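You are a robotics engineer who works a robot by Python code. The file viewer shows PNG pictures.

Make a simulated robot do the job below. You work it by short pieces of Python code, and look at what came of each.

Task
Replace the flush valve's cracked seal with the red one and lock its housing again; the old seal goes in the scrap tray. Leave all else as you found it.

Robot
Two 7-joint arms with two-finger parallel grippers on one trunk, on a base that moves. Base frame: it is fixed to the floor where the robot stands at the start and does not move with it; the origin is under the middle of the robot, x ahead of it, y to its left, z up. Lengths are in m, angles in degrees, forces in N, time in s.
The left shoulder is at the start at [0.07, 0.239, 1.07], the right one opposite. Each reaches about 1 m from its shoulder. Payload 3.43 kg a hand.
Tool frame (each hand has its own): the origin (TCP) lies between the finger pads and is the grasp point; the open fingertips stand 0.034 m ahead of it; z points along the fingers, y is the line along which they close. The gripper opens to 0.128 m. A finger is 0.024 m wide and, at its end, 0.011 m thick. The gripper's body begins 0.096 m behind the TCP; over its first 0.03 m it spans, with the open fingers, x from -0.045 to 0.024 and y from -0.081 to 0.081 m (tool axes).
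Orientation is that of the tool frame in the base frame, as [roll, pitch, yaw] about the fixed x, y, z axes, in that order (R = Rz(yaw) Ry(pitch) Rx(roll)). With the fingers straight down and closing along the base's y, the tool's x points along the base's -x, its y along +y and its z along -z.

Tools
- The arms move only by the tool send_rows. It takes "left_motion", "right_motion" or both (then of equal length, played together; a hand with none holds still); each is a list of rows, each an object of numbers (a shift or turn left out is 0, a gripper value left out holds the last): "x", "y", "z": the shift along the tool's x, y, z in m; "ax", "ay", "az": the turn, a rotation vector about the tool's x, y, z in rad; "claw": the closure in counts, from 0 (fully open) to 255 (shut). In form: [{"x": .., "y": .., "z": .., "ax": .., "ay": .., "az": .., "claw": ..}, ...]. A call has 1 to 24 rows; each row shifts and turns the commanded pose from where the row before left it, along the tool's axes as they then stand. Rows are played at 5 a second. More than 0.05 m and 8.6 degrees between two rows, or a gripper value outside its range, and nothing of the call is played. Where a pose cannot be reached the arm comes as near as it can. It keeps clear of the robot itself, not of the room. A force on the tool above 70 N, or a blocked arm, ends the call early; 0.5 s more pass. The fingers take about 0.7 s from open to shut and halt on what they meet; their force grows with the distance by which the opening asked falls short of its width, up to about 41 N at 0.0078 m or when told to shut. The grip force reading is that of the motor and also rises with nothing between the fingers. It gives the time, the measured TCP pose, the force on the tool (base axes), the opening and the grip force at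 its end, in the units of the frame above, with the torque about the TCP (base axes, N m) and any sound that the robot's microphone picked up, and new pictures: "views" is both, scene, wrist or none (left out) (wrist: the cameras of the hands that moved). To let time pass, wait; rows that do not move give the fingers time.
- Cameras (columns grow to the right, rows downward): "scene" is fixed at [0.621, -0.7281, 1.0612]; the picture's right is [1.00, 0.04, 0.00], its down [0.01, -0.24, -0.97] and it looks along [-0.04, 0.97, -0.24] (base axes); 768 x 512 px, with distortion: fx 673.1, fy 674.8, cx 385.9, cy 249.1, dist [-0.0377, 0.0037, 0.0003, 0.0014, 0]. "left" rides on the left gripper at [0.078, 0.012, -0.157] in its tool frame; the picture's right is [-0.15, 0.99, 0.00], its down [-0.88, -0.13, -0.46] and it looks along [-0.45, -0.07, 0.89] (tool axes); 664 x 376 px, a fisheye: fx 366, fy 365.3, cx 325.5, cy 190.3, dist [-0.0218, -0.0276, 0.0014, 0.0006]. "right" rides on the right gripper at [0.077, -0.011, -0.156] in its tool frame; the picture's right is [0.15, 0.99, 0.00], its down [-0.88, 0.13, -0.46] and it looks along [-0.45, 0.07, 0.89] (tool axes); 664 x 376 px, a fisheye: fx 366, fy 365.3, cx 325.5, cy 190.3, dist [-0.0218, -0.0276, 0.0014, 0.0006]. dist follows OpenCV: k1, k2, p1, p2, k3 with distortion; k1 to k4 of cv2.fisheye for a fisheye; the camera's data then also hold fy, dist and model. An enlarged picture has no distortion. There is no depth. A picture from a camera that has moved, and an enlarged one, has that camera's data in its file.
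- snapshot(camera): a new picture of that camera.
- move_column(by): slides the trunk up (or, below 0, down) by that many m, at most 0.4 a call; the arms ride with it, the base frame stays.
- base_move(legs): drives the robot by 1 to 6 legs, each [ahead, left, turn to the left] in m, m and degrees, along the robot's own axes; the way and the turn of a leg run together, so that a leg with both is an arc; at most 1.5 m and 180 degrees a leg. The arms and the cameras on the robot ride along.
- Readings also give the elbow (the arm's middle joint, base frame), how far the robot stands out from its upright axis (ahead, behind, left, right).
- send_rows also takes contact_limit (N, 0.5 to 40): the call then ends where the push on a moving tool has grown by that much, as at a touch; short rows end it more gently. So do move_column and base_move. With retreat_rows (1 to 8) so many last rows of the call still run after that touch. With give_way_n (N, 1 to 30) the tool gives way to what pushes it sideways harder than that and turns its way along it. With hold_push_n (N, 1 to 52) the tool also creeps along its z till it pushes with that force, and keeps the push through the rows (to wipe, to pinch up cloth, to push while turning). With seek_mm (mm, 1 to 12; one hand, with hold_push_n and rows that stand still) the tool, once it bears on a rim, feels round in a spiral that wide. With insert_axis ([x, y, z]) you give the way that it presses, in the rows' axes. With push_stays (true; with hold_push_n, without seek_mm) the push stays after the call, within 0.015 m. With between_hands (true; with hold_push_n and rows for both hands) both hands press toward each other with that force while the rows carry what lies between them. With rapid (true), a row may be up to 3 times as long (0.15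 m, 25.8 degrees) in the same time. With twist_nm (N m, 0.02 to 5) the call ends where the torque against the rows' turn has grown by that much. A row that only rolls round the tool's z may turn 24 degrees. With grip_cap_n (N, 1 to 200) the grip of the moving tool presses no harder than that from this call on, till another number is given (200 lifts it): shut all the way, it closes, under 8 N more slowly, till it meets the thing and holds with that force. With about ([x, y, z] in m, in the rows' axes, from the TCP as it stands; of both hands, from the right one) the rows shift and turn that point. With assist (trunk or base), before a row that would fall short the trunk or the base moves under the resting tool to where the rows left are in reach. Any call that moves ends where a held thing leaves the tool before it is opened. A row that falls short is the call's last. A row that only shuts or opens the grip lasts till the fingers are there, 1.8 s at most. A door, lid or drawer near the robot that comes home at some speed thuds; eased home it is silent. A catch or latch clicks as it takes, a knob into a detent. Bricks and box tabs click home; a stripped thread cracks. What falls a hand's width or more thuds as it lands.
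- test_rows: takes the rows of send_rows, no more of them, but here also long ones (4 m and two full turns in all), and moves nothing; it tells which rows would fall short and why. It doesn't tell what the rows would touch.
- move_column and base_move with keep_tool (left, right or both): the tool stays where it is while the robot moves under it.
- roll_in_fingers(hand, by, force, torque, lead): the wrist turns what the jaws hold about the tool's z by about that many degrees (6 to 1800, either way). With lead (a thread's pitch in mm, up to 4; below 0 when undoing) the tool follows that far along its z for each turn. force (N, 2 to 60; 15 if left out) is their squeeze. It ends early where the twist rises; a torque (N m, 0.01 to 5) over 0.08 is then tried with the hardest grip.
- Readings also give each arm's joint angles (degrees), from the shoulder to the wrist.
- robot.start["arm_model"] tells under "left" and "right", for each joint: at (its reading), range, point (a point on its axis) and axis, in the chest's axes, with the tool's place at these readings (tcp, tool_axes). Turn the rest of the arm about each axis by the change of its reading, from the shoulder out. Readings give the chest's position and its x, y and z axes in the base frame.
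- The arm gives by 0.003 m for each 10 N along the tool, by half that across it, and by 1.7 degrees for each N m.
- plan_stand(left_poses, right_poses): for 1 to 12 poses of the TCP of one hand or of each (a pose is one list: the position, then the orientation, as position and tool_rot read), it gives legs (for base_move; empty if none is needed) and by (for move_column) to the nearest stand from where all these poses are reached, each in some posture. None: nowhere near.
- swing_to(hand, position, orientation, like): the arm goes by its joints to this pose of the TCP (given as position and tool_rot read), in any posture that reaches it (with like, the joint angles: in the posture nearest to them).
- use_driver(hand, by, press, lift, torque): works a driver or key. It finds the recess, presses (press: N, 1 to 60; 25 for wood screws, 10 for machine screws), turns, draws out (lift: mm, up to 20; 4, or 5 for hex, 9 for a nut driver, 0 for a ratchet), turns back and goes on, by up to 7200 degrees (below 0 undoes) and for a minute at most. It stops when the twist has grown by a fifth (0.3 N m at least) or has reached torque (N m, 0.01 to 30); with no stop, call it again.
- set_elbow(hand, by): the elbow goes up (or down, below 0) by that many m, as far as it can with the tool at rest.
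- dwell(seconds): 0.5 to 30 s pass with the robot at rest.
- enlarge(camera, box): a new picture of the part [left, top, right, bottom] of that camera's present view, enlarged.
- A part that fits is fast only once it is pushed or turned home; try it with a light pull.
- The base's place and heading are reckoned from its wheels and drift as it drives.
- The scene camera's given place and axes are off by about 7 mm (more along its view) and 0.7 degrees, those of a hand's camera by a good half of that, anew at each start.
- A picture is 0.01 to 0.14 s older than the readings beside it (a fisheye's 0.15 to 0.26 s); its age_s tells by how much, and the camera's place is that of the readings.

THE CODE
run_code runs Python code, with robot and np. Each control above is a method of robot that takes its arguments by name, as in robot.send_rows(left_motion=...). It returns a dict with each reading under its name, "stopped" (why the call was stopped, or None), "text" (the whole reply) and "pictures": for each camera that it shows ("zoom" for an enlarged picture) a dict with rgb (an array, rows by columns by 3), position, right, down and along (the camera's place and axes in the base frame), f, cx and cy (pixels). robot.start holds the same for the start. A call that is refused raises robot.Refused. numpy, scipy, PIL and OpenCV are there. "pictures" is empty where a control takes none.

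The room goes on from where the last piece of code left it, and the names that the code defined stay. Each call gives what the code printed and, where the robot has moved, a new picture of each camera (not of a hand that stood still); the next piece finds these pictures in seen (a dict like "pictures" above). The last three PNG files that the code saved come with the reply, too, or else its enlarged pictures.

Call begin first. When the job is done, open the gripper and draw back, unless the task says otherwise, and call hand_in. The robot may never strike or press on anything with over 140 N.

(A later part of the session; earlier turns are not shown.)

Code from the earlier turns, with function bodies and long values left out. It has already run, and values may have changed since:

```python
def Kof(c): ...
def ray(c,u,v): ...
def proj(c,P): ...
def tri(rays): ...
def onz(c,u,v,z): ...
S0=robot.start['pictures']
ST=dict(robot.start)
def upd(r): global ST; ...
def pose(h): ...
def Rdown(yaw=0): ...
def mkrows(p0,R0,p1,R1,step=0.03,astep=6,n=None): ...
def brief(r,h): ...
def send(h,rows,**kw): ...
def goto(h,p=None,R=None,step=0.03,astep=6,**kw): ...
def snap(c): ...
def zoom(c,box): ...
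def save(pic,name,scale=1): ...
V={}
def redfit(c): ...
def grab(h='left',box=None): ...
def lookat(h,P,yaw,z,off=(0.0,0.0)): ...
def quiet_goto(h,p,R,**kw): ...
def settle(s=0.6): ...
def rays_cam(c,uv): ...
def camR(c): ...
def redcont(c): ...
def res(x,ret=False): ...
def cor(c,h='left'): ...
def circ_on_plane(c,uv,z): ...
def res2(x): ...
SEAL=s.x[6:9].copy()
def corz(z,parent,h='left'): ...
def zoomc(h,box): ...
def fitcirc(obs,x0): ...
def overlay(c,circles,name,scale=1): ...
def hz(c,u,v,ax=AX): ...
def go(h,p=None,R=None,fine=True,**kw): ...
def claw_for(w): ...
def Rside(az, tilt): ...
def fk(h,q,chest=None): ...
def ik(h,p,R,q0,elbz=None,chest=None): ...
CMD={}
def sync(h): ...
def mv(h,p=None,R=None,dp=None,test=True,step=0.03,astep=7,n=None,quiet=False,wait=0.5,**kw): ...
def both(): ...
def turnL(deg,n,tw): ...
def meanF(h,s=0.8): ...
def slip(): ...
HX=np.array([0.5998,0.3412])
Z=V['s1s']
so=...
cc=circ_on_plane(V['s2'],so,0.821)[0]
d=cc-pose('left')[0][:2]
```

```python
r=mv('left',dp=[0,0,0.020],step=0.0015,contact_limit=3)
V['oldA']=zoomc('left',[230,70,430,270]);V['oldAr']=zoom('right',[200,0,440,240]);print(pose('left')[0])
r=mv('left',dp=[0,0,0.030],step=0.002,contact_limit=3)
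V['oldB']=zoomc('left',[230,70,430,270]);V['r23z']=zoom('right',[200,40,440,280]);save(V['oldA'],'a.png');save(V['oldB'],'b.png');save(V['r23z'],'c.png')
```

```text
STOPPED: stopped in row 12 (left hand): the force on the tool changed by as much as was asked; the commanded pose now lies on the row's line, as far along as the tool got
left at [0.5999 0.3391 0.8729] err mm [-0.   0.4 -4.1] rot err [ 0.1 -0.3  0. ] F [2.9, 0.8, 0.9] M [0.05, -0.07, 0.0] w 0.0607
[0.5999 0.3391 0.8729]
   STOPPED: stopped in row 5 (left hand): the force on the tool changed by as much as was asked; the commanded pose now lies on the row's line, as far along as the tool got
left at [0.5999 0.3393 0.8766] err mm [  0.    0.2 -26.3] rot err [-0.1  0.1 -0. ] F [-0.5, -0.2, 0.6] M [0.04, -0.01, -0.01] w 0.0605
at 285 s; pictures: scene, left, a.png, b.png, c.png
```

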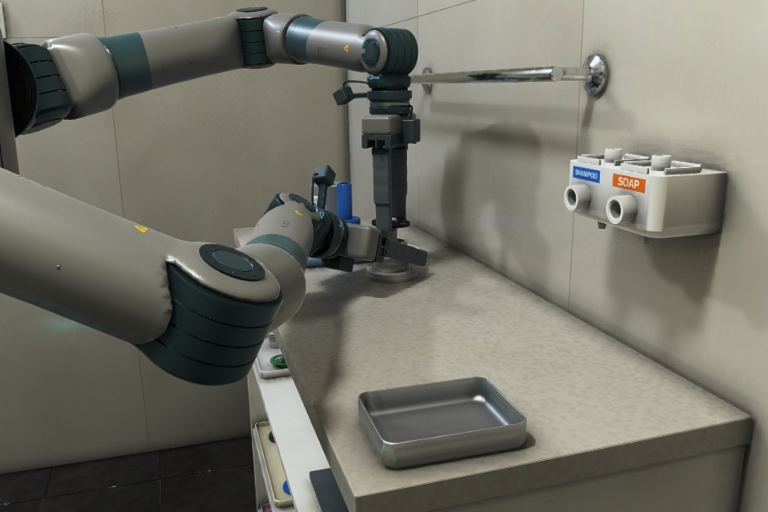

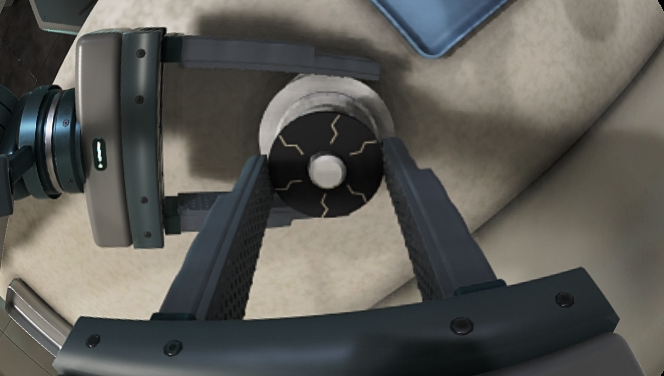

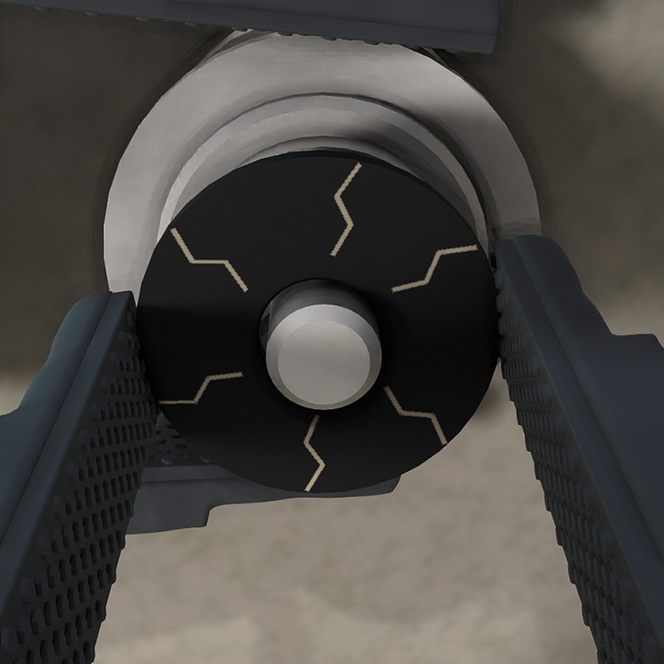

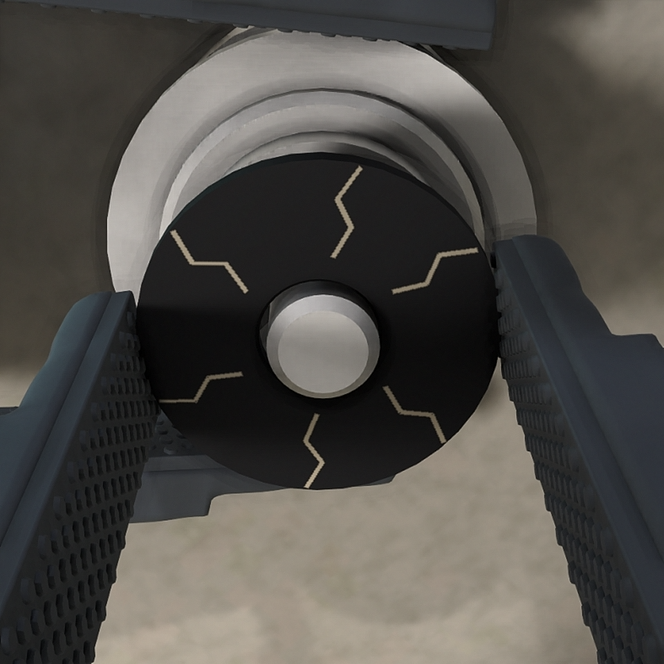

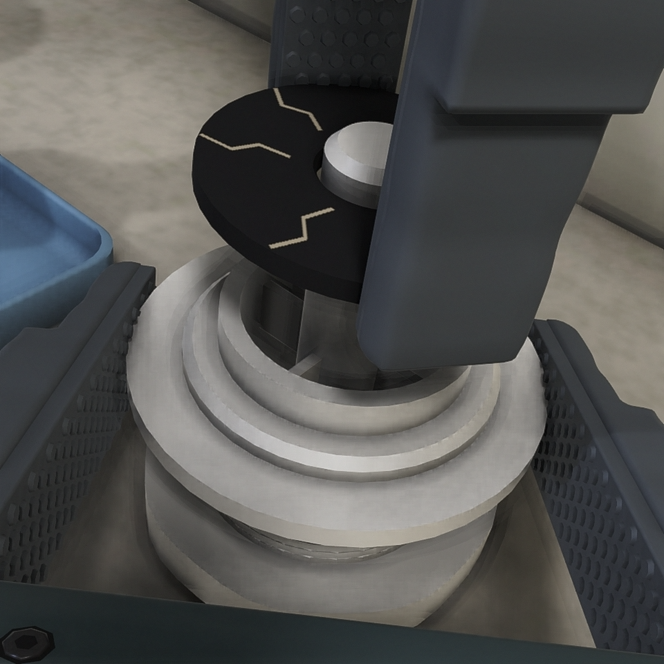

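```python
r=mv('left',dp=[0,0.0004,0.012],step=0.001,contact_limit=6)
V['oldC']=zoomc('left',[230,70,430,270]);print(pose('left')[0])
if not r['stopped']:
    r=mv('left',dp=[0,0,0.03],step=0.005,contact_limit=6)
V['oldD']=zoomc('left',[230,70,430,270]);V['r24z']=zoom('right',[200,40,440,280]);save(V['oldC'],'a.png');save(V['oldD'],'b.png');save(V['r24z'],'c.png')
```

```text
left at [0.6001 0.3388 0.8873] err mm [ 0.2 -0.9 -1.3] rot err [ 0.   0.1 -0. ] F [-0.2, 0.0, 0.1] M [0.01, 0.01, -0.01] w 0.0605
[0.6001 0.3388 0.8873]
left at [0.6    0.34   0.9169] err mm [ 0.1  0.3 -1.7] rot err [ 0.   0.1 -0. ] F [0.0, 0.5, -0.5] M [0.0, 0.01, 0.0] w 0.0605
at 291 s; pictures: scene, left, a.png, b.png, c.png
```

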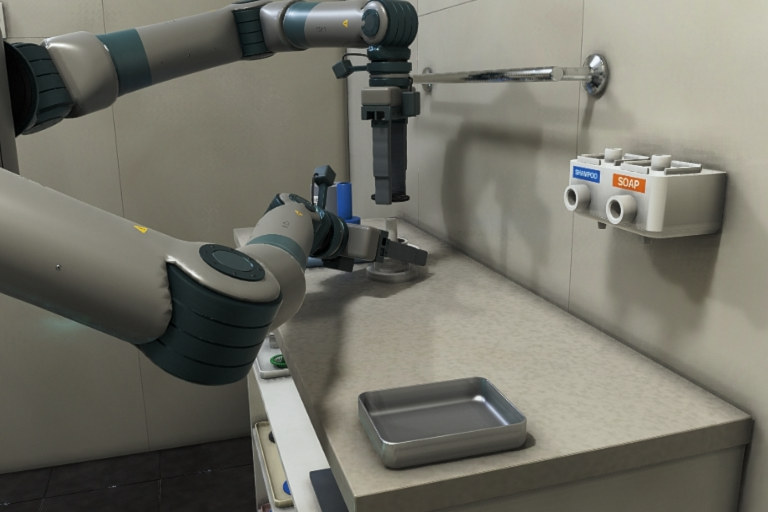

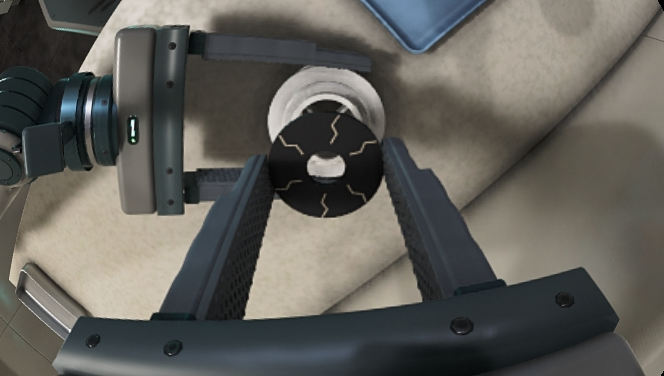

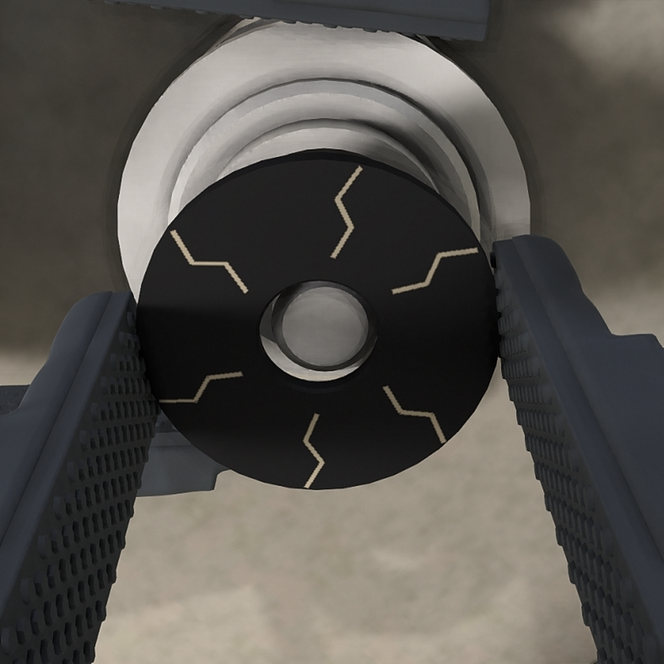

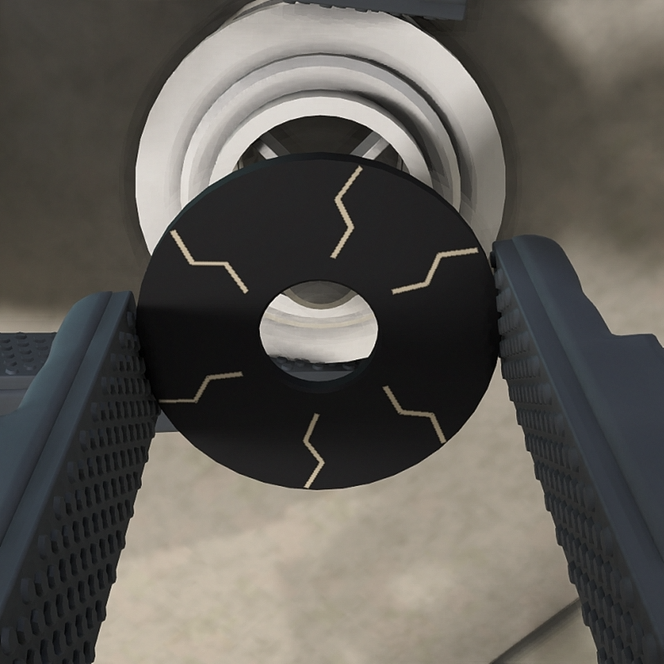

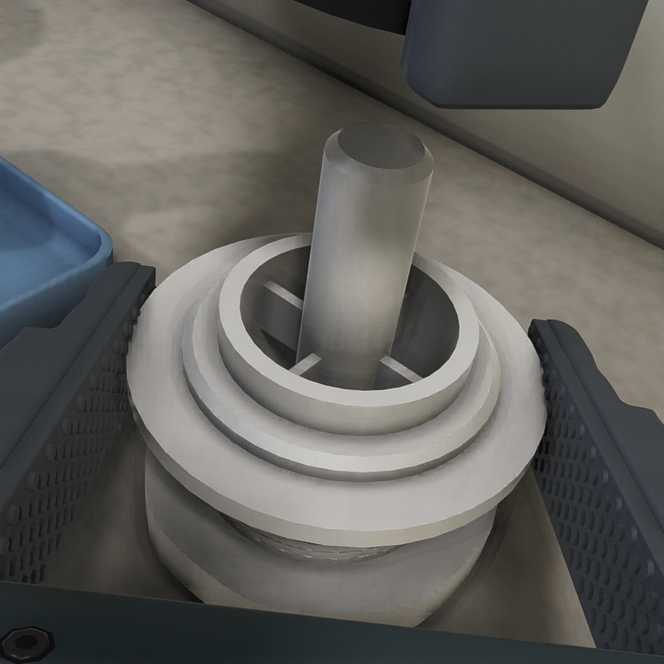

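```python
cs=[onz(S0['scene'],*uv,0.781) for uv in[(359,396),(484,377),(526,420),(387,444)]];print(np.array(cs),np.mean(cs,0))
cs2=[onz(S0['right'],*uv,0.781) for uv in[(217,177),(299,161),(320,262)]];print(np.array(cs2))
r=mv('left',[*HX,0.93],Rdown(10),step=0.02)
r=mv('left',[0.61,0.33,1.02],Rdown(10),step=0.02)
SC=np.array([0.665,-0.17])
p0,R0=CMD['left']
rows=mkrows(p0,R0,np.array([*SC,1.0]),Rdown(10),n=10)+mkrows(np.array([*SC,1.0]),Rdown(10),np.array([*SC,0.80]),Rdown(10),n=8)
print(robot.test_rows(left_motion=rows)['text'])
for z in(1.0,0.8):
  for ez in(1.05,1.15):
    a=ik('left',np.array([*SC,z]),Rdown(10),np.array(ST['left_joint angles']),ez);print(a[0].round(0),a[1:3],a[3][3],a[3][5])
```

```text
[[ 0.5748 -0.1554  0.781 ]
 [ 0.6952 -0.1091  0.781 ]
 [ 0.7223 -0.1964  0.781 ]
 [ 0.6038 -0.2405  0.781 ]] [ 0.649  -0.1753  0.781 ]
[[ 0.6023 -0.2372  0.781 ]
 [ 0.5718 -0.1515  0.781 ]
 [ 0.6973 -0.1122  0.781 ]]
left at [0.6009 0.3404 0.9282] err mm [ 1.1 -0.8 -1.8] rot err [-0.1  0.2 -0.1] F [-0.2, 0.2, 0.7] M [0.0, 0.01, -0.02] w 0.0605
left at [0.6098 0.3279 1.0211] err mm [-0.2 -2.1  1.1] rot err [-0.2  0.3 -0.1] F [-0.3, 0.7, -0.3] M [0.01, 0.03, 0.03] w 0.0605
every row is in reach
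[  93.  -20.  -52.   40. -118.  115. -115.] (np.float64(0.0005643159099520203), np.float64(0.10799642622272639)) [0.4622 0.0689 1.1067] [ 0.6646 -0.1696  1.2355]
[ 101.  -17.  -76.   40.  -92.  105. -112.] (np.float64(2.46061600998613e-07), np.float64(3.1821942249701494e-05)) [0.4633 0.0875 1.15  ] [ 0.665 -0.17   1.236]
[  88.  -13.  -92.   49.  -91.   88. -108.] (np.float64(1.1378721477894039e-07), np.float64(1.5404087239866173e-05)) [0.4801 0.1128 1.05  ] [ 0.665 -0.17   1.036]
[ 105.  -20. -135.   49.  -43.   66. -117.] (np.float64(3.5107026961101447e-07), np.float64(4.5344519474076695e-05)) [0.4562 0.0705 1.15  ] [ 0.665 -0.17   1.036]
at 295 s; pictures: scene, left
```

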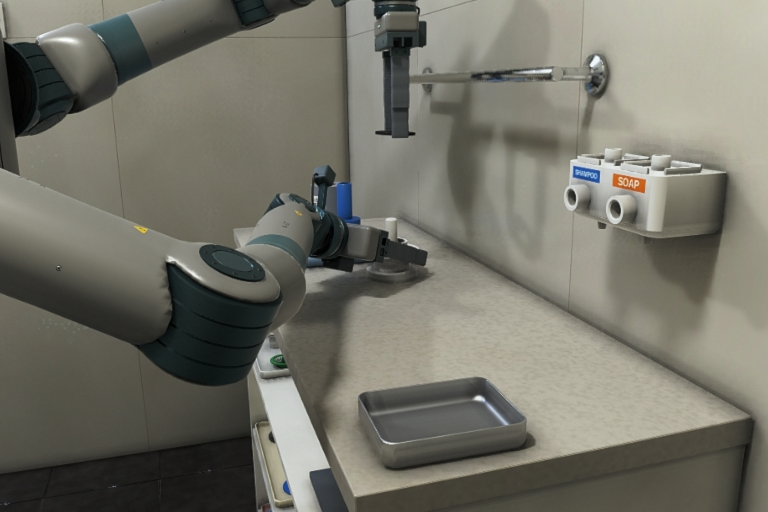

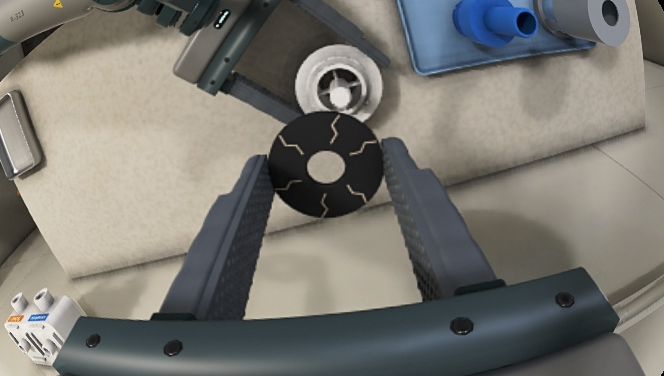

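```python
SC=np.array([0.649,-0.175])
r=mv('left',[0.63,0.08,1.01],Rdown(30),step=0.02);both()
r=mv('left',[*SC,0.93],Rdown(108),step=0.02,astep=5);both();print(ST['left_elbow'],ST['left_joint angles'])
V['sc1']=cor(snap('left'))
```

```text
left at [0.629  0.0782 1.0091] err mm [-1.  -1.8 -0.9] rot err [-0.1 -0.3 -0.1] F [-0.3, 0.1, -0.5] M [0.01, 0.03, -0.02] w 0.0605
  L [0.629  0.0782 1.0091] [-179.8, 0.2, -150.1] [-0.3, 0.1, -0.5] [0.01, 0.03, -0.02]  R [0.5942 0.3323 0.8034] [0.5, 0.8, -0.6] [0.01, -0.04, 0.0]
left at [ 0.6523 -0.1762  0.9268] err mm [ 3.3 -1.2 -3.2] rot err [-0.2  0.   0.1] F [-0.1, 0.5, -0.6] M [-0.03, 0.0, -0.02] w 0.0605
  L [ 0.6523 -0.1762  0.9268] [179.9, -0.2, -71.9] [-0.1, 0.5, -0.6] [-0.03, 0.0, -0.02]  R [0.5947 0.332  0.8023] [0.3, 0.3, 0.0] [-0.01, 0.01, -0.01]
[0.4508, 0.0982, 1.2073] [112.3, -15.4, -117.2, 52.3, -52.3, 79.2, -13.2]
at 303 s; pictures: scene, left
```

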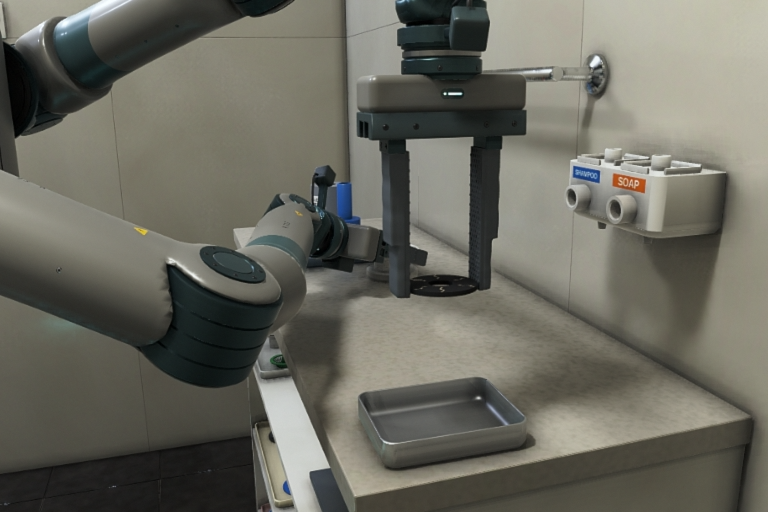

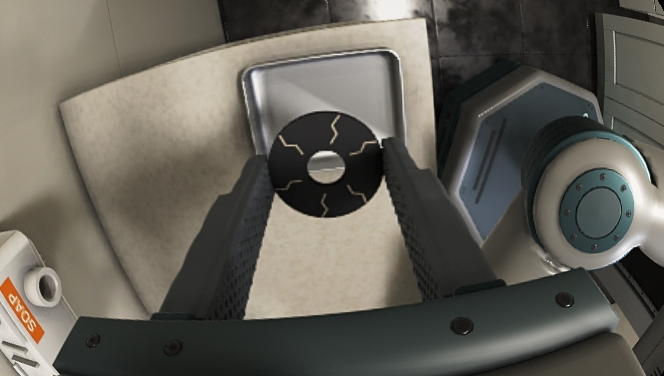

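```python
c=V['sc1']
a=onz(c,243,70,0.783);b=onz(c,397,49,0.783);m=onz(c,327,166,0.783);print(a,b,(a+b)/2,m,np.linalg.norm(a-b))
u=(a-b)[:2]/np.linalg.norm(a-b);v=np.array([-u[1],u[0]]);cen=(a+b)[:2]/2+v*0.046;print(cen,np.degrees(np.arctan2(u[1],u[0])))
r=mv('left',[*cen,0.83],step=0.015)
V['sc2']=cor(snap('left'));save(V['sc2'],'a.png');both()
r=mv('left',[*cen,0.785],step=0.002,contact_limit=3);both()
```

```text
[ 0.7243 -0.2033  0.783 ] [ 0.6041 -0.2418  0.783 ] [ 0.6642 -0.2226  0.783 ] [ 0.6414 -0.1296  0.783 ] 0.1262409477342197
[ 0.6501 -0.1788] 17.799175145241094
left at [ 0.6518 -0.1816  0.8275] err mm [ 1.7 -2.8 -2.5] rot err [-0.1  0.1  0.1] F [0.2, -0.6, -0.3] M [-0.03, -0.01, 0.02] w 0.0605
  L [ 0.6518 -0.1816  0.8275] [179.9, -0.1, -71.9] [0.2, -0.6, -0.3] [-0.03, -0.01, 0.02]  R [0.5947 0.332  0.8023] [0.0, -0.3, 0.8] [0.0, -0.01, 0.01]
   STOPPED: stopped in row 18 (left hand): the force on the tool changed by as much as was asked; the commanded pose now lies on the row's line, as far along as the tool got
left at [ 0.6504 -0.1804  0.7984] err mm [ 0.3 -1.6 13.4] rot err [-0.2 -0.1  0.1] F [0.5, -0.1, 1.2] M [0.0, -0.03, -0.04] w 0.0605
  L [ 0.6504 -0.1804  0.7984] [180.0, -0.2, -71.9] [0.5, -0.1, 1.2] [0.0, -0.03, -0.04]  R [0.5947 0.3321 0.8023] [-0.4, -0.8, -0.3] [-0.01, 0.01, 0.0]
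at 310 s; pictures: scene, left, a.png
```

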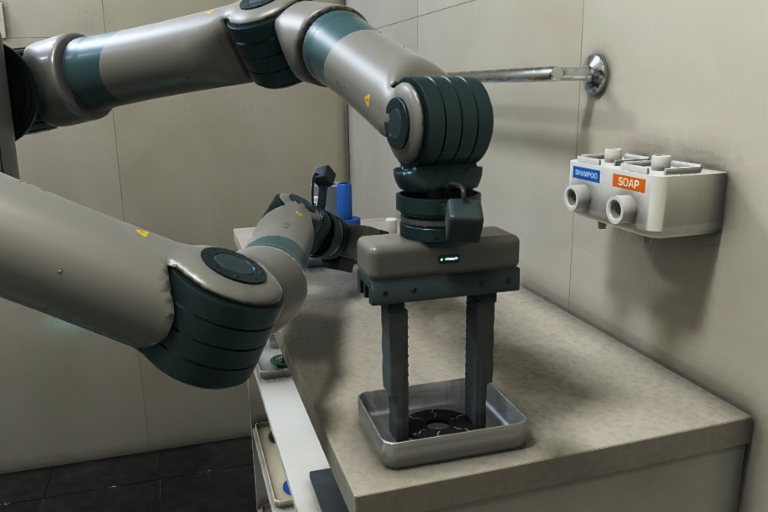

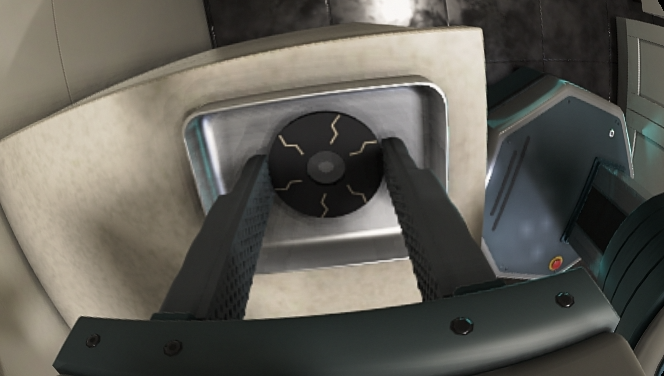

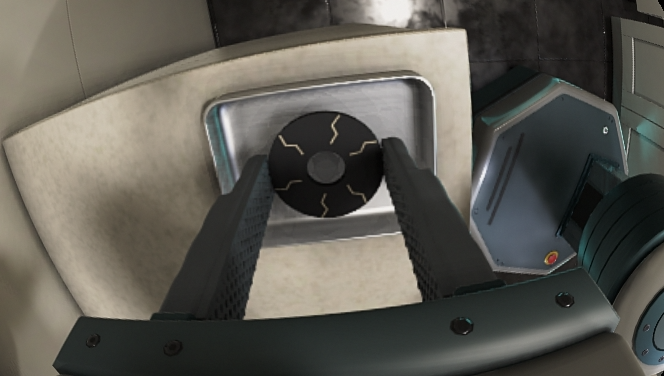

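```python
r=mv('left',dp=[0,0,0.001],n=1)
r=send('left',[dict(claw=claw_for(0.072))]*3)
r=mv('left',dp=[0,0,0.05],step=0.005,contact_limit=3)
V['sc3']=zoomc('left',[190,40,460,250]);save(V['sc3'],'a.png')
r=mv('left',[*SC,0.94],step=0.02)
r=mv('left',[0.63,0.08,1.01],Rdown(30),step=0.02,astep=5);both()
r=mv('left',[0.56,0.32,1.02],Rdown(20),step=0.02);both()
r=mv('left',[SEAL[0],SEAL[1],1.0],Rdown(20),step=0.02);both()
print(ST['left_elbow'],ST['left_joint angles'])
```

```text
left at [ 0.6482 -0.1818  0.7982] err mm [-2.2 -1.4 -1.2] rot err [-0.   0.1 -0. ] F [-0.6, 0.7, 0.3] M [0.01, -0.02, 0.01] w 0.0605
left t 312.3 p [ 0.6484 -0.1812  0.7982] rot [179.8, -0.1, -72.0] F [-0.1, 0.4, 0.5] M [-0.03, 0.01, 0.0] w 0.0714 gf 0.0 stop None
left at [ 0.65   -0.1781  0.8493] err mm [-0.4  2.3 -0.1] rot err [ 0.1  0.1 -0. ] F [0.7, 0.1, -0.1] M [-0.01, 0.0, -0.03] w 0.0714
left at [ 0.6497 -0.1754  0.9393] err mm [ 0.7 -0.4 -0.7] rot err [ 0.   0.2 -0.1] F [-0.1, 0.1, 0.2] M [0.02, -0.01, -0.01] w 0.0714
left at [0.6273 0.0834 1.0088] err mm [-2.7  3.4 -1.2] rot err [-0.2  0.3  0.1] F [0.5, 1.1, -0.3] M [-0.03, 0.0, 0.02] w 0.0714
  L [0.6273 0.0834 1.0088] [180.0, -0.3, -149.9] [0.5, 1.1, -0.3] [-0.03, 0.0, 0.02]  R [0.5929 0.3325 0.8022] [-0.5, -0.5, -0.1] [0.0, -0.05, 0.04]
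left at [0.5616 0.3191 1.0209] err mm [ 1.6 -0.9  0.9] rot err [0.1 0.1 0.2] F [1.0, 0.6, -0.3] M [0.0, -0.02, -0.01] w 0.0714
  L [0.5616 0.3191 1.0209] [179.9, -0.1, -159.8] [1.0, 0.6, -0.3] [0.0, -0.02, -0.01]  R [0.5929 0.3324 0.8022] [0.2, -0.3, 0.6] [-0.01, 0.02, 0.01]
left at [0.402  0.5064 1.0033] err mm [-1.6 -1.2  3.3] rot err [0.1 0.1 0.4] F [-0.3, -0.1, 0.2] M [0.01, 0.0, -0.03] w 0.0714
  L [0.402  0.5064 1.0033] [179.9, -0.1, -159.6] [-0.3, -0.1, 0.2] [0.01, 0.0, -0.03]  R [0.5929 0.3324 0.8022] [0.0, 0.0, -0.2] [0.02, -0.06, -0.06]
[0.1321, 0.6646, 1.1064] [127.3, 84.0, -99.7, 117.9, -73.2, 112.2, -122.9]
at 330 s; pictures: scene, left, a.png
```

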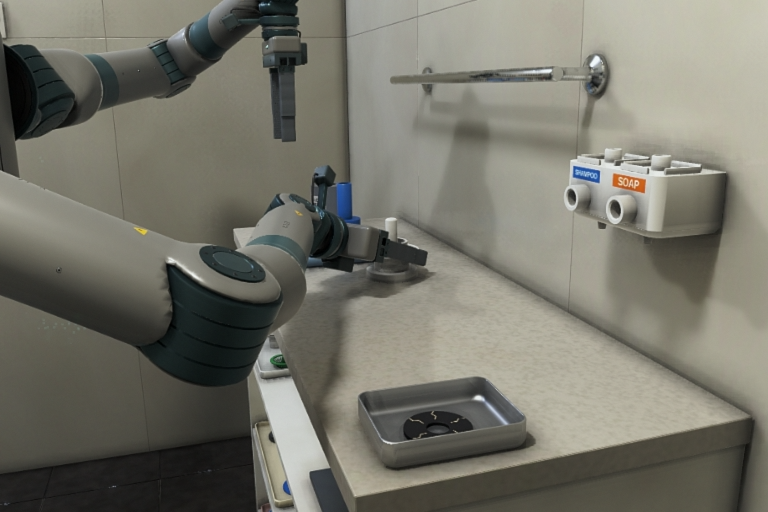

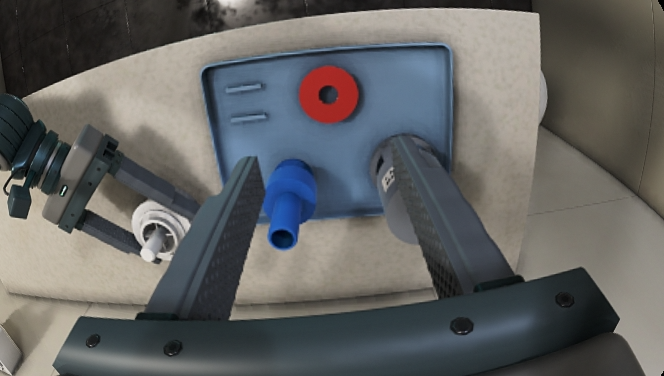

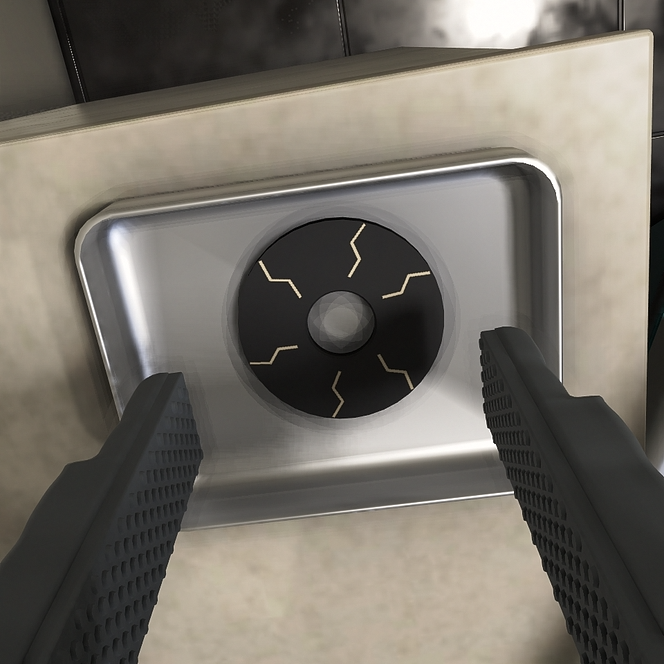

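```python
r=send('left',[dict(claw=claw_for(0.082))]*2)
r=mv('left',[SEAL[0],SEAL[1],0.87],Rdown(18),step=0.02)
r=mv('left',[SEAL[0],SEAL[1],0.825],step=0.005,contact_limit=3)
def redcirc(z):
    c=snap('left');o,i=redcont(c);return circ_on_plane(cor(c),o,z),circ_on_plane(cor(c),i,z) if len(i)>5 else None
for z in(0.772,0.776):print(z,redcirc(z))
V['n1']=zoomc('left',[230,70,430,270]);z=zoom('right',[0,80,120,200])
```

```text
left t 330.4 p [0.4022 0.5065 1.0028] rot [179.9, -0.2, -159.6] F [-0.3, -0.3, -0.2] M [-0.01, 0.01, -0.02] w 0.0812 gf 0.1 stop None
left at [0.4016 0.5077 0.8728] err mm [-2.   0.1  2.8] rot err [0.1 0.3 0.1] F [0.6, 0.3, 0.9] M [0.0, 0.0, 0.01] w 0.0812
left at [0.4027 0.5082 0.8273] err mm [-0.9  0.6  2.3] rot err [0.1 0.3 0.2] F [-0.5, 0.7, 0.2] M [0.01, 0.03, 0.02] w 0.0812
0.772 ((array([0.4034, 0.5062]), np.float64(0.03171173775445755), np.float64(0.00014142592887733048)), (array([0.4031, 0.5059]), np.float64(0.01030501989726914), np.float64(0.00013994541913303106)))
0.776 ((array([0.4019, 0.5059]), np.float64(0.031092544508629492), np.float64(0.00014752583265181313)), (array([0.4016, 0.5056]), np.float64(0.010118538340694892), np.float64(0.0001422010432473868)))
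at 336 s; pictures: scene, left, 548_zoom.png, 549_zoom.png
```

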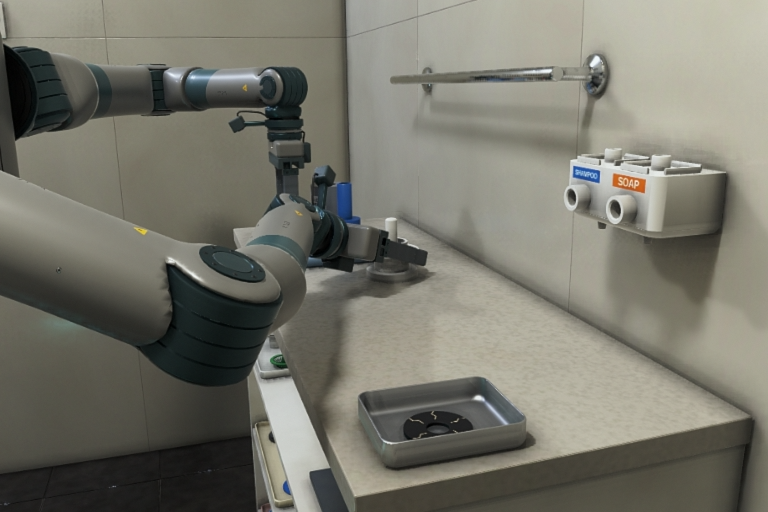

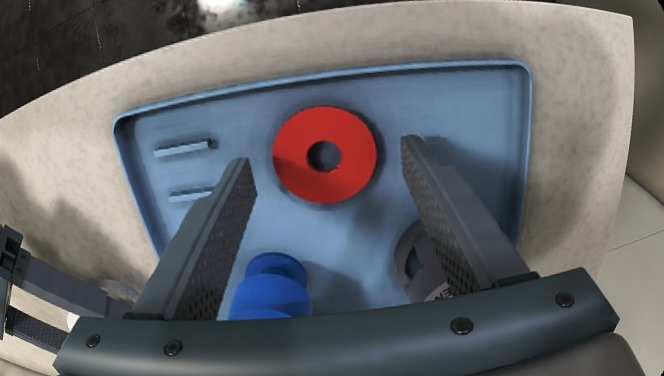

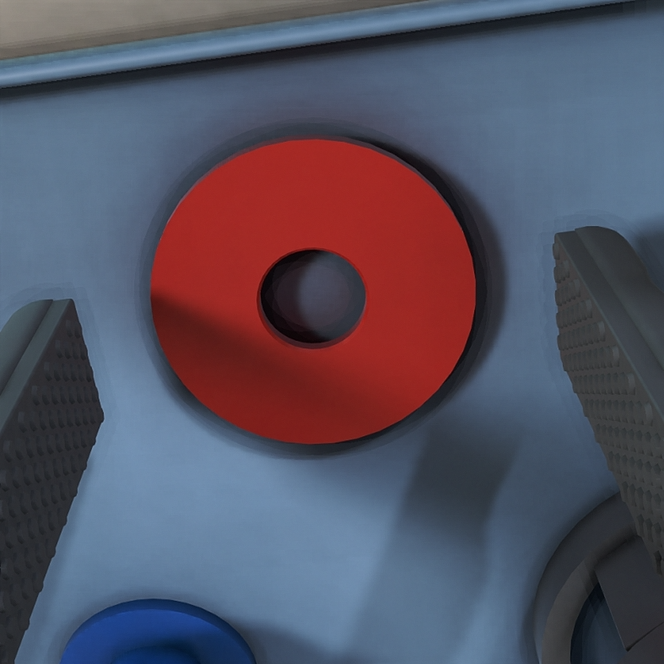

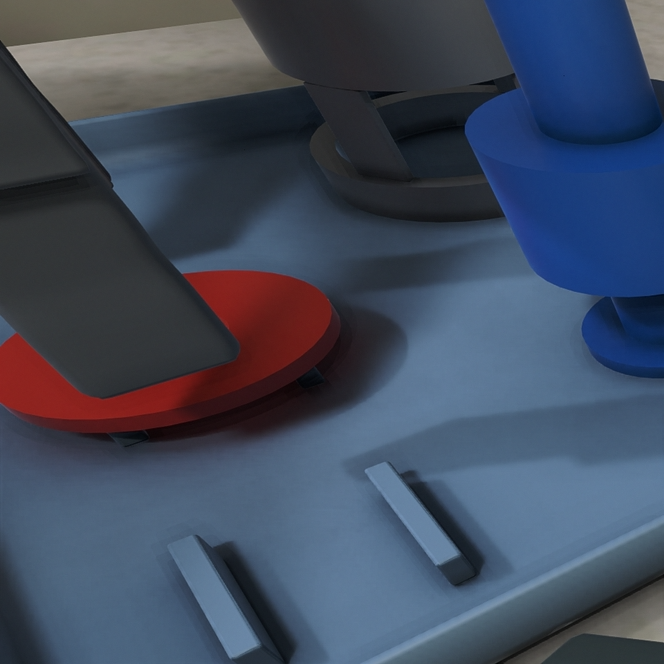

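```python
cc=redcirc(0.773)[0][0];d=cc-pose('left')[0][:2];print(d)
dz=0.7995-pose('left')[0][2]
r=mv('left',dp=[d[0],d[1],dz],step=0.002,contact_limit=2.5);print(meanF('left'))
print(redcirc(0.773),pose('left')[0])
V['n2']=zoomc('left',[230,70,430,270]);z=zoom('right',[0,90,100,190])
```

```text
[ 0.0003 -0.002 ]
left at [0.4031 0.5069 0.8003] err mm [-0.9  1.3  3.1] rot err [0.1 0.3 0.1] F [0.9, 0.1, 0.0] M [0.0, 0.01, 0.01] w 0.0812
[ 0.05  0.12 -0.07]
((array([0.4032, 0.5067]), np.float64(0.031959971052198236), np.float64(0.00016009645260374567)), (array([0.4029, 0.5064]), np.float64(0.010396732635567164), np.float64(0.0001739364092147159))) [0.403  0.5069 0.8003]
at 341 s; pictures: scene, left, 558_zoom.png, 559_zoom.png
```

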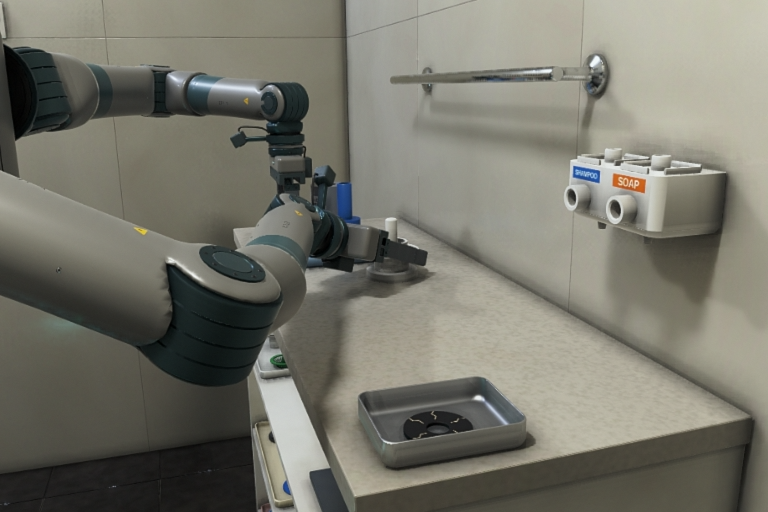

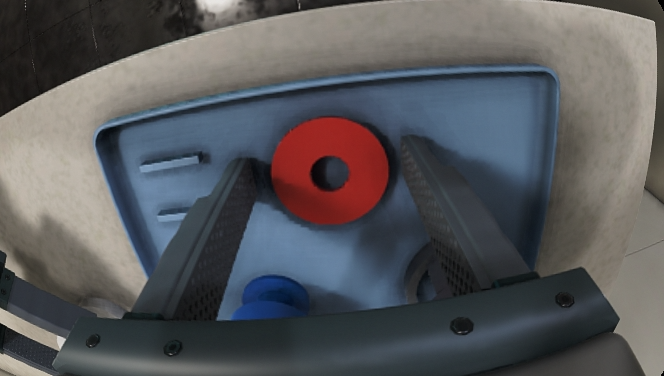

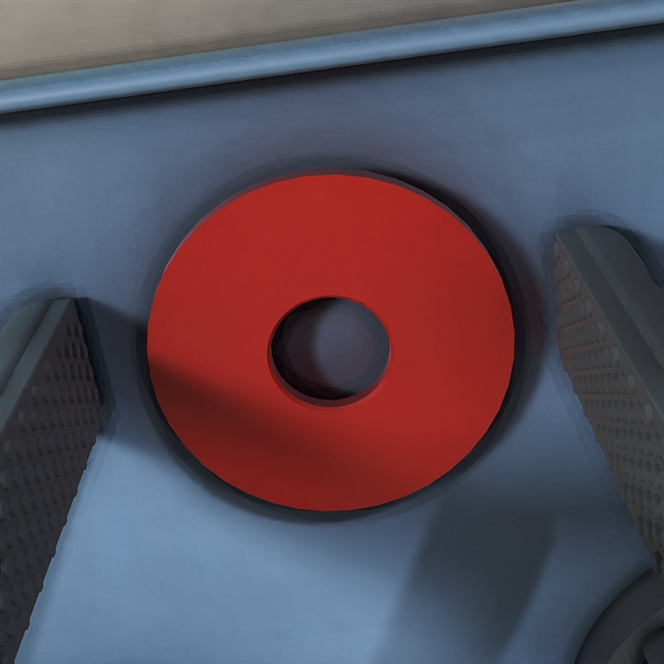

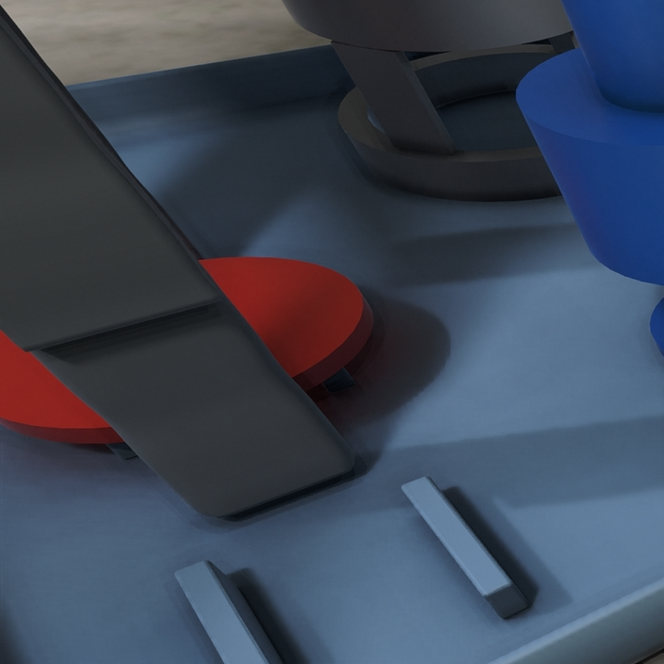

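```python
r=mv('left',dp=Rdown(18).apply([0,0.001,0])+[0,0,0.002],n=2)
r=send('left',[dict(claw=claw_for(0.072))]*2)
r=send('left',[dict(claw=255)],grip_cap_n=7); print(meanF('left'),ST['left_grip_width'],ST['left_gripper_force'])
r=send('left',[dict(claw=255)]*2,grip_cap_n=18); print(meanF('left'),ST['left_grip_width'],ST['left_gripper_force'])
r=mv('left',dp=[0,0,0.02],step=0.003,contact_limit=4)
V['n3']=zoomc('left',[230,70,430,270]);z=zoom('right',[0,70,100,170])
```

```text
left at [0.4025 0.508  0.8023] err mm [-1.2  1.5  3.1] rot err [0.1 0.3 0.2] F [0.0, 0.4, 0.5] M [-0.05, -0.01, 0.03] w 0.0812
left t 342.7 p [0.4028 0.5078 0.8025] rot [179.7, -0.4, -161.8] F [0.2, -0.5, -0.6] M [0.01, -0.03, 0.01] w 0.0714 gf 0.1 stop None
left t 343.6 p [0.4029 0.5083 0.802 ] rot [179.8, -0.2, -161.8] F [0.3, 0.2, -0.1] M [0.02, 0.0, -0.02] w 0.0614 gf 7.6 stop None
[-0.26  0.16  0.35] 0.0614 8.0
left t 344.9 p [0.4028 0.5081 0.8026] rot [180.0, -0.3, -161.8] F [0.5, -0.2, 0.7] M [0.0, 0.0, -0.01] w 0.0612 gf 15.4 stop None
[0.09 0.31 0.11] 0.0612 15.4
left at [0.4025 0.5077 0.823 ] err mm [-1.2  1.2  3.8] rot err [-0.1  0.3  0.2] F [-0.2, 1.0, 0.1] M [-0.01, 0.0, 0.02] w 0.0612
at 348 s; pictures: scene, left, 573_zoom.png, 574_zoom.png
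```

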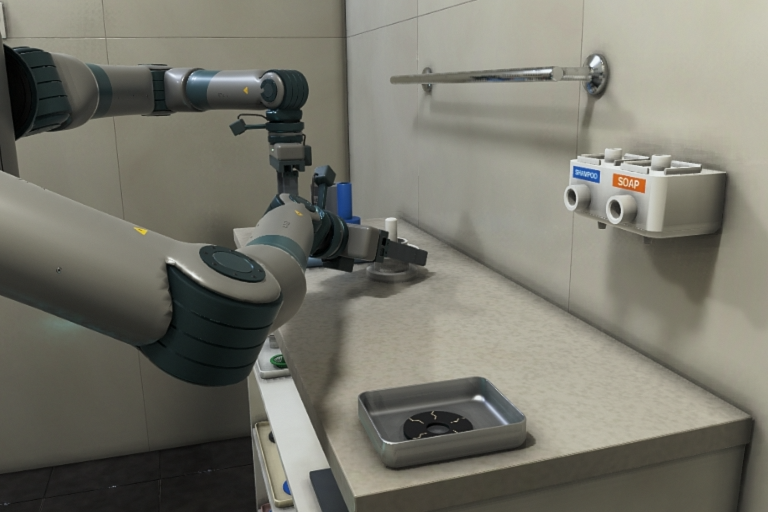

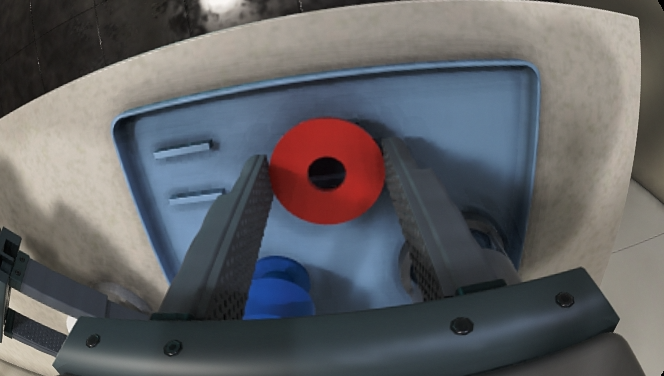

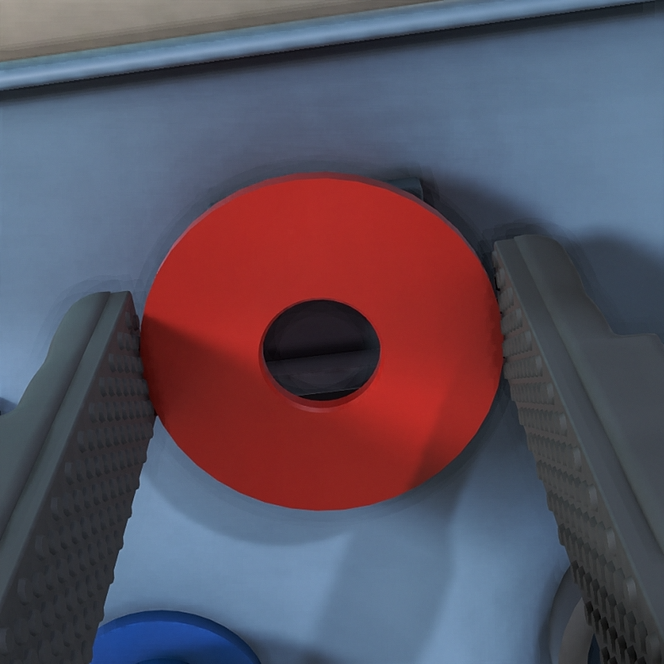

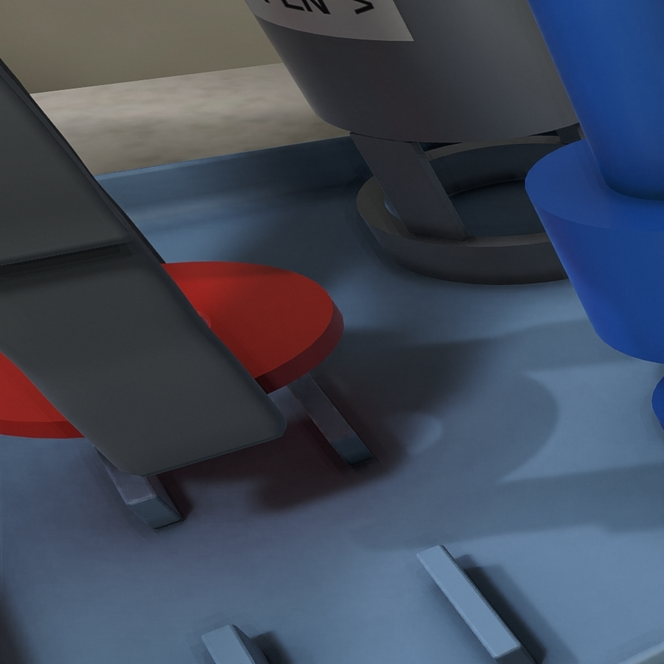

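```python
r=mv('left',[SEAL[0],SEAL[1],0.965],step=0.02)
r=mv('left',[0.597,0.3403,0.965],Rdown(12),step=0.02)
r=mv('left',[0.597,0.3403,0.925],Rdown(5),step=0.01)
r=mv('left',[0.597,0.3403,0.905],Rdown(-18),step=0.01,astep=4)
r=mv('left',[0.597,0.3403,0.891],step=0.002,contact_limit=2.5)
both()
V['n4']=zoomc('left',[230,70,430,270]);V['n4r']=zoom('right',[200,0,440,240]);z=zoom('scene',[360,195,430,265])
```

```text
left at [0.4011 0.5098 0.9675] err mm [-2.5  2.2  2.5] rot err [-0.1  0.3  0.2] F [-0.2, -1.1, 0.3] M [-0.01, -0.01, 0.04] w 0.0612
left at [0.5976 0.3403 0.9687] err mm [0.6 0.  3.7] rot err [ 0.3  0.2 -0. ] F [-0.1, -0.9, 0.1] M [0.0, 0.0, -0.03] w 0.0612
left at [0.5956 0.3422 0.9259] err mm [-1.4  1.9  0.9] rot err [ 0.2  0.4 -0. ] F [0.4, 0.1, 0.4] M [0.02, 0.01, 0.0] w 0.0612
left at [0.5968 0.3402 0.908 ] err mm [-0.2 -0.1  3. ] rot err [0.  0.4 0.2] F [0.3, 0.0, -0.1] M [0.01, -0.02, -0.03] w 0.0612
left at [0.5969 0.3414 0.8932] err mm [-0.1  1.1  2.2] rot err [0.  0.4 0.2] F [0.1, 0.7, -0.2] M [-0.01, -0.01, -0.03] w 0.0612
  L [0.5969 0.3414 0.8932] [-179.9, -0.4, 162.2] [0.1, 0.7, -0.2] [-0.01, -0.01, -0.03]  R [0.5929 0.3324 0.8022] [1.4, 0.4, 0.9] [0.02, -0.1, -0.01]
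at 361 s; pictures: scene, left, 592_zoom.png, 593_zoom.png, 594_zoom.png
```

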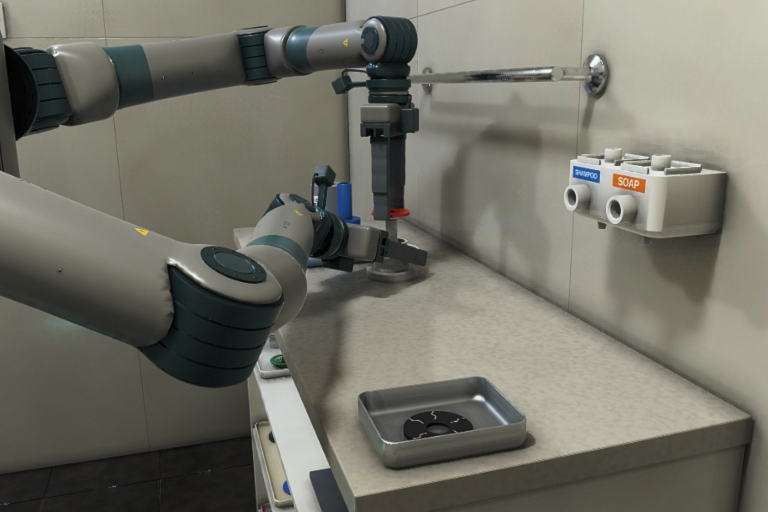

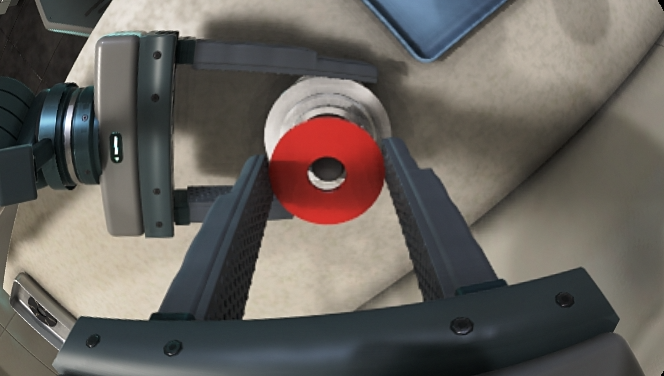

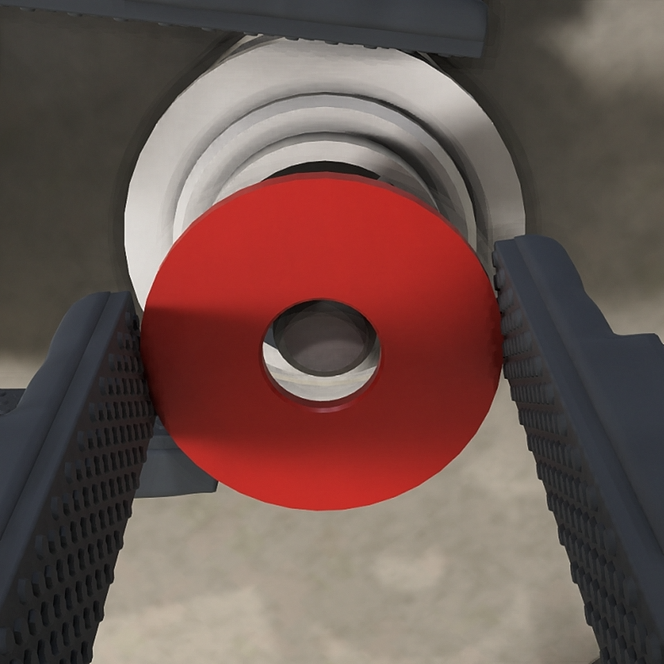

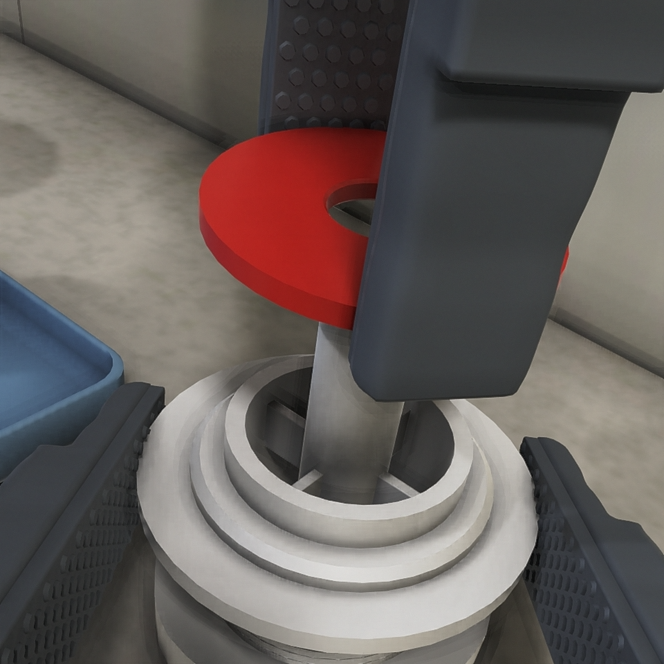

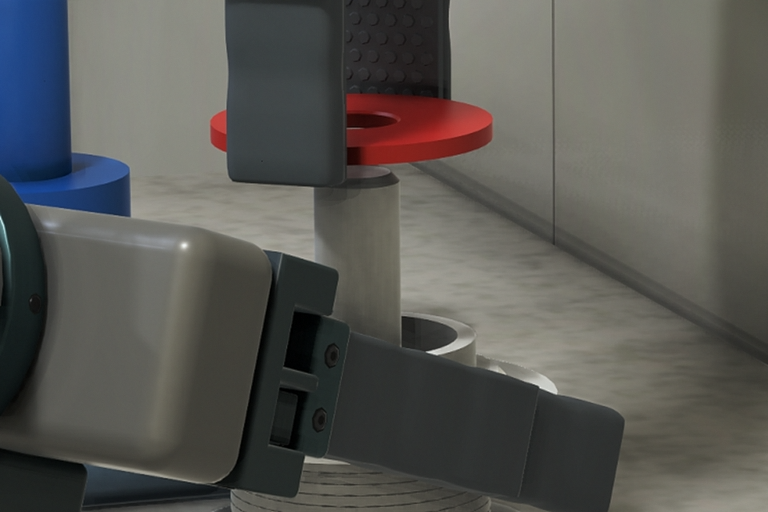

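```python
r=mv('left',dp=[0.0008,0.0,-0.007],step=0.001,contact_limit=2.5)
V['n5']=zoomc('left',[230,70,430,270]);z=zoom('scene',[360,195,430,265])
```

```text
left at [0.5976 0.3421 0.8854] err mm [-0.2  1.8  1.4] rot err [0.  0.4 0.2] F [-0.8, -0.2, 0.3] M [0.03, 0.01, 0.01] w 0.0612
at 364 s; pictures: scene, left, 600_zoom.png, 601_zoom.png
```

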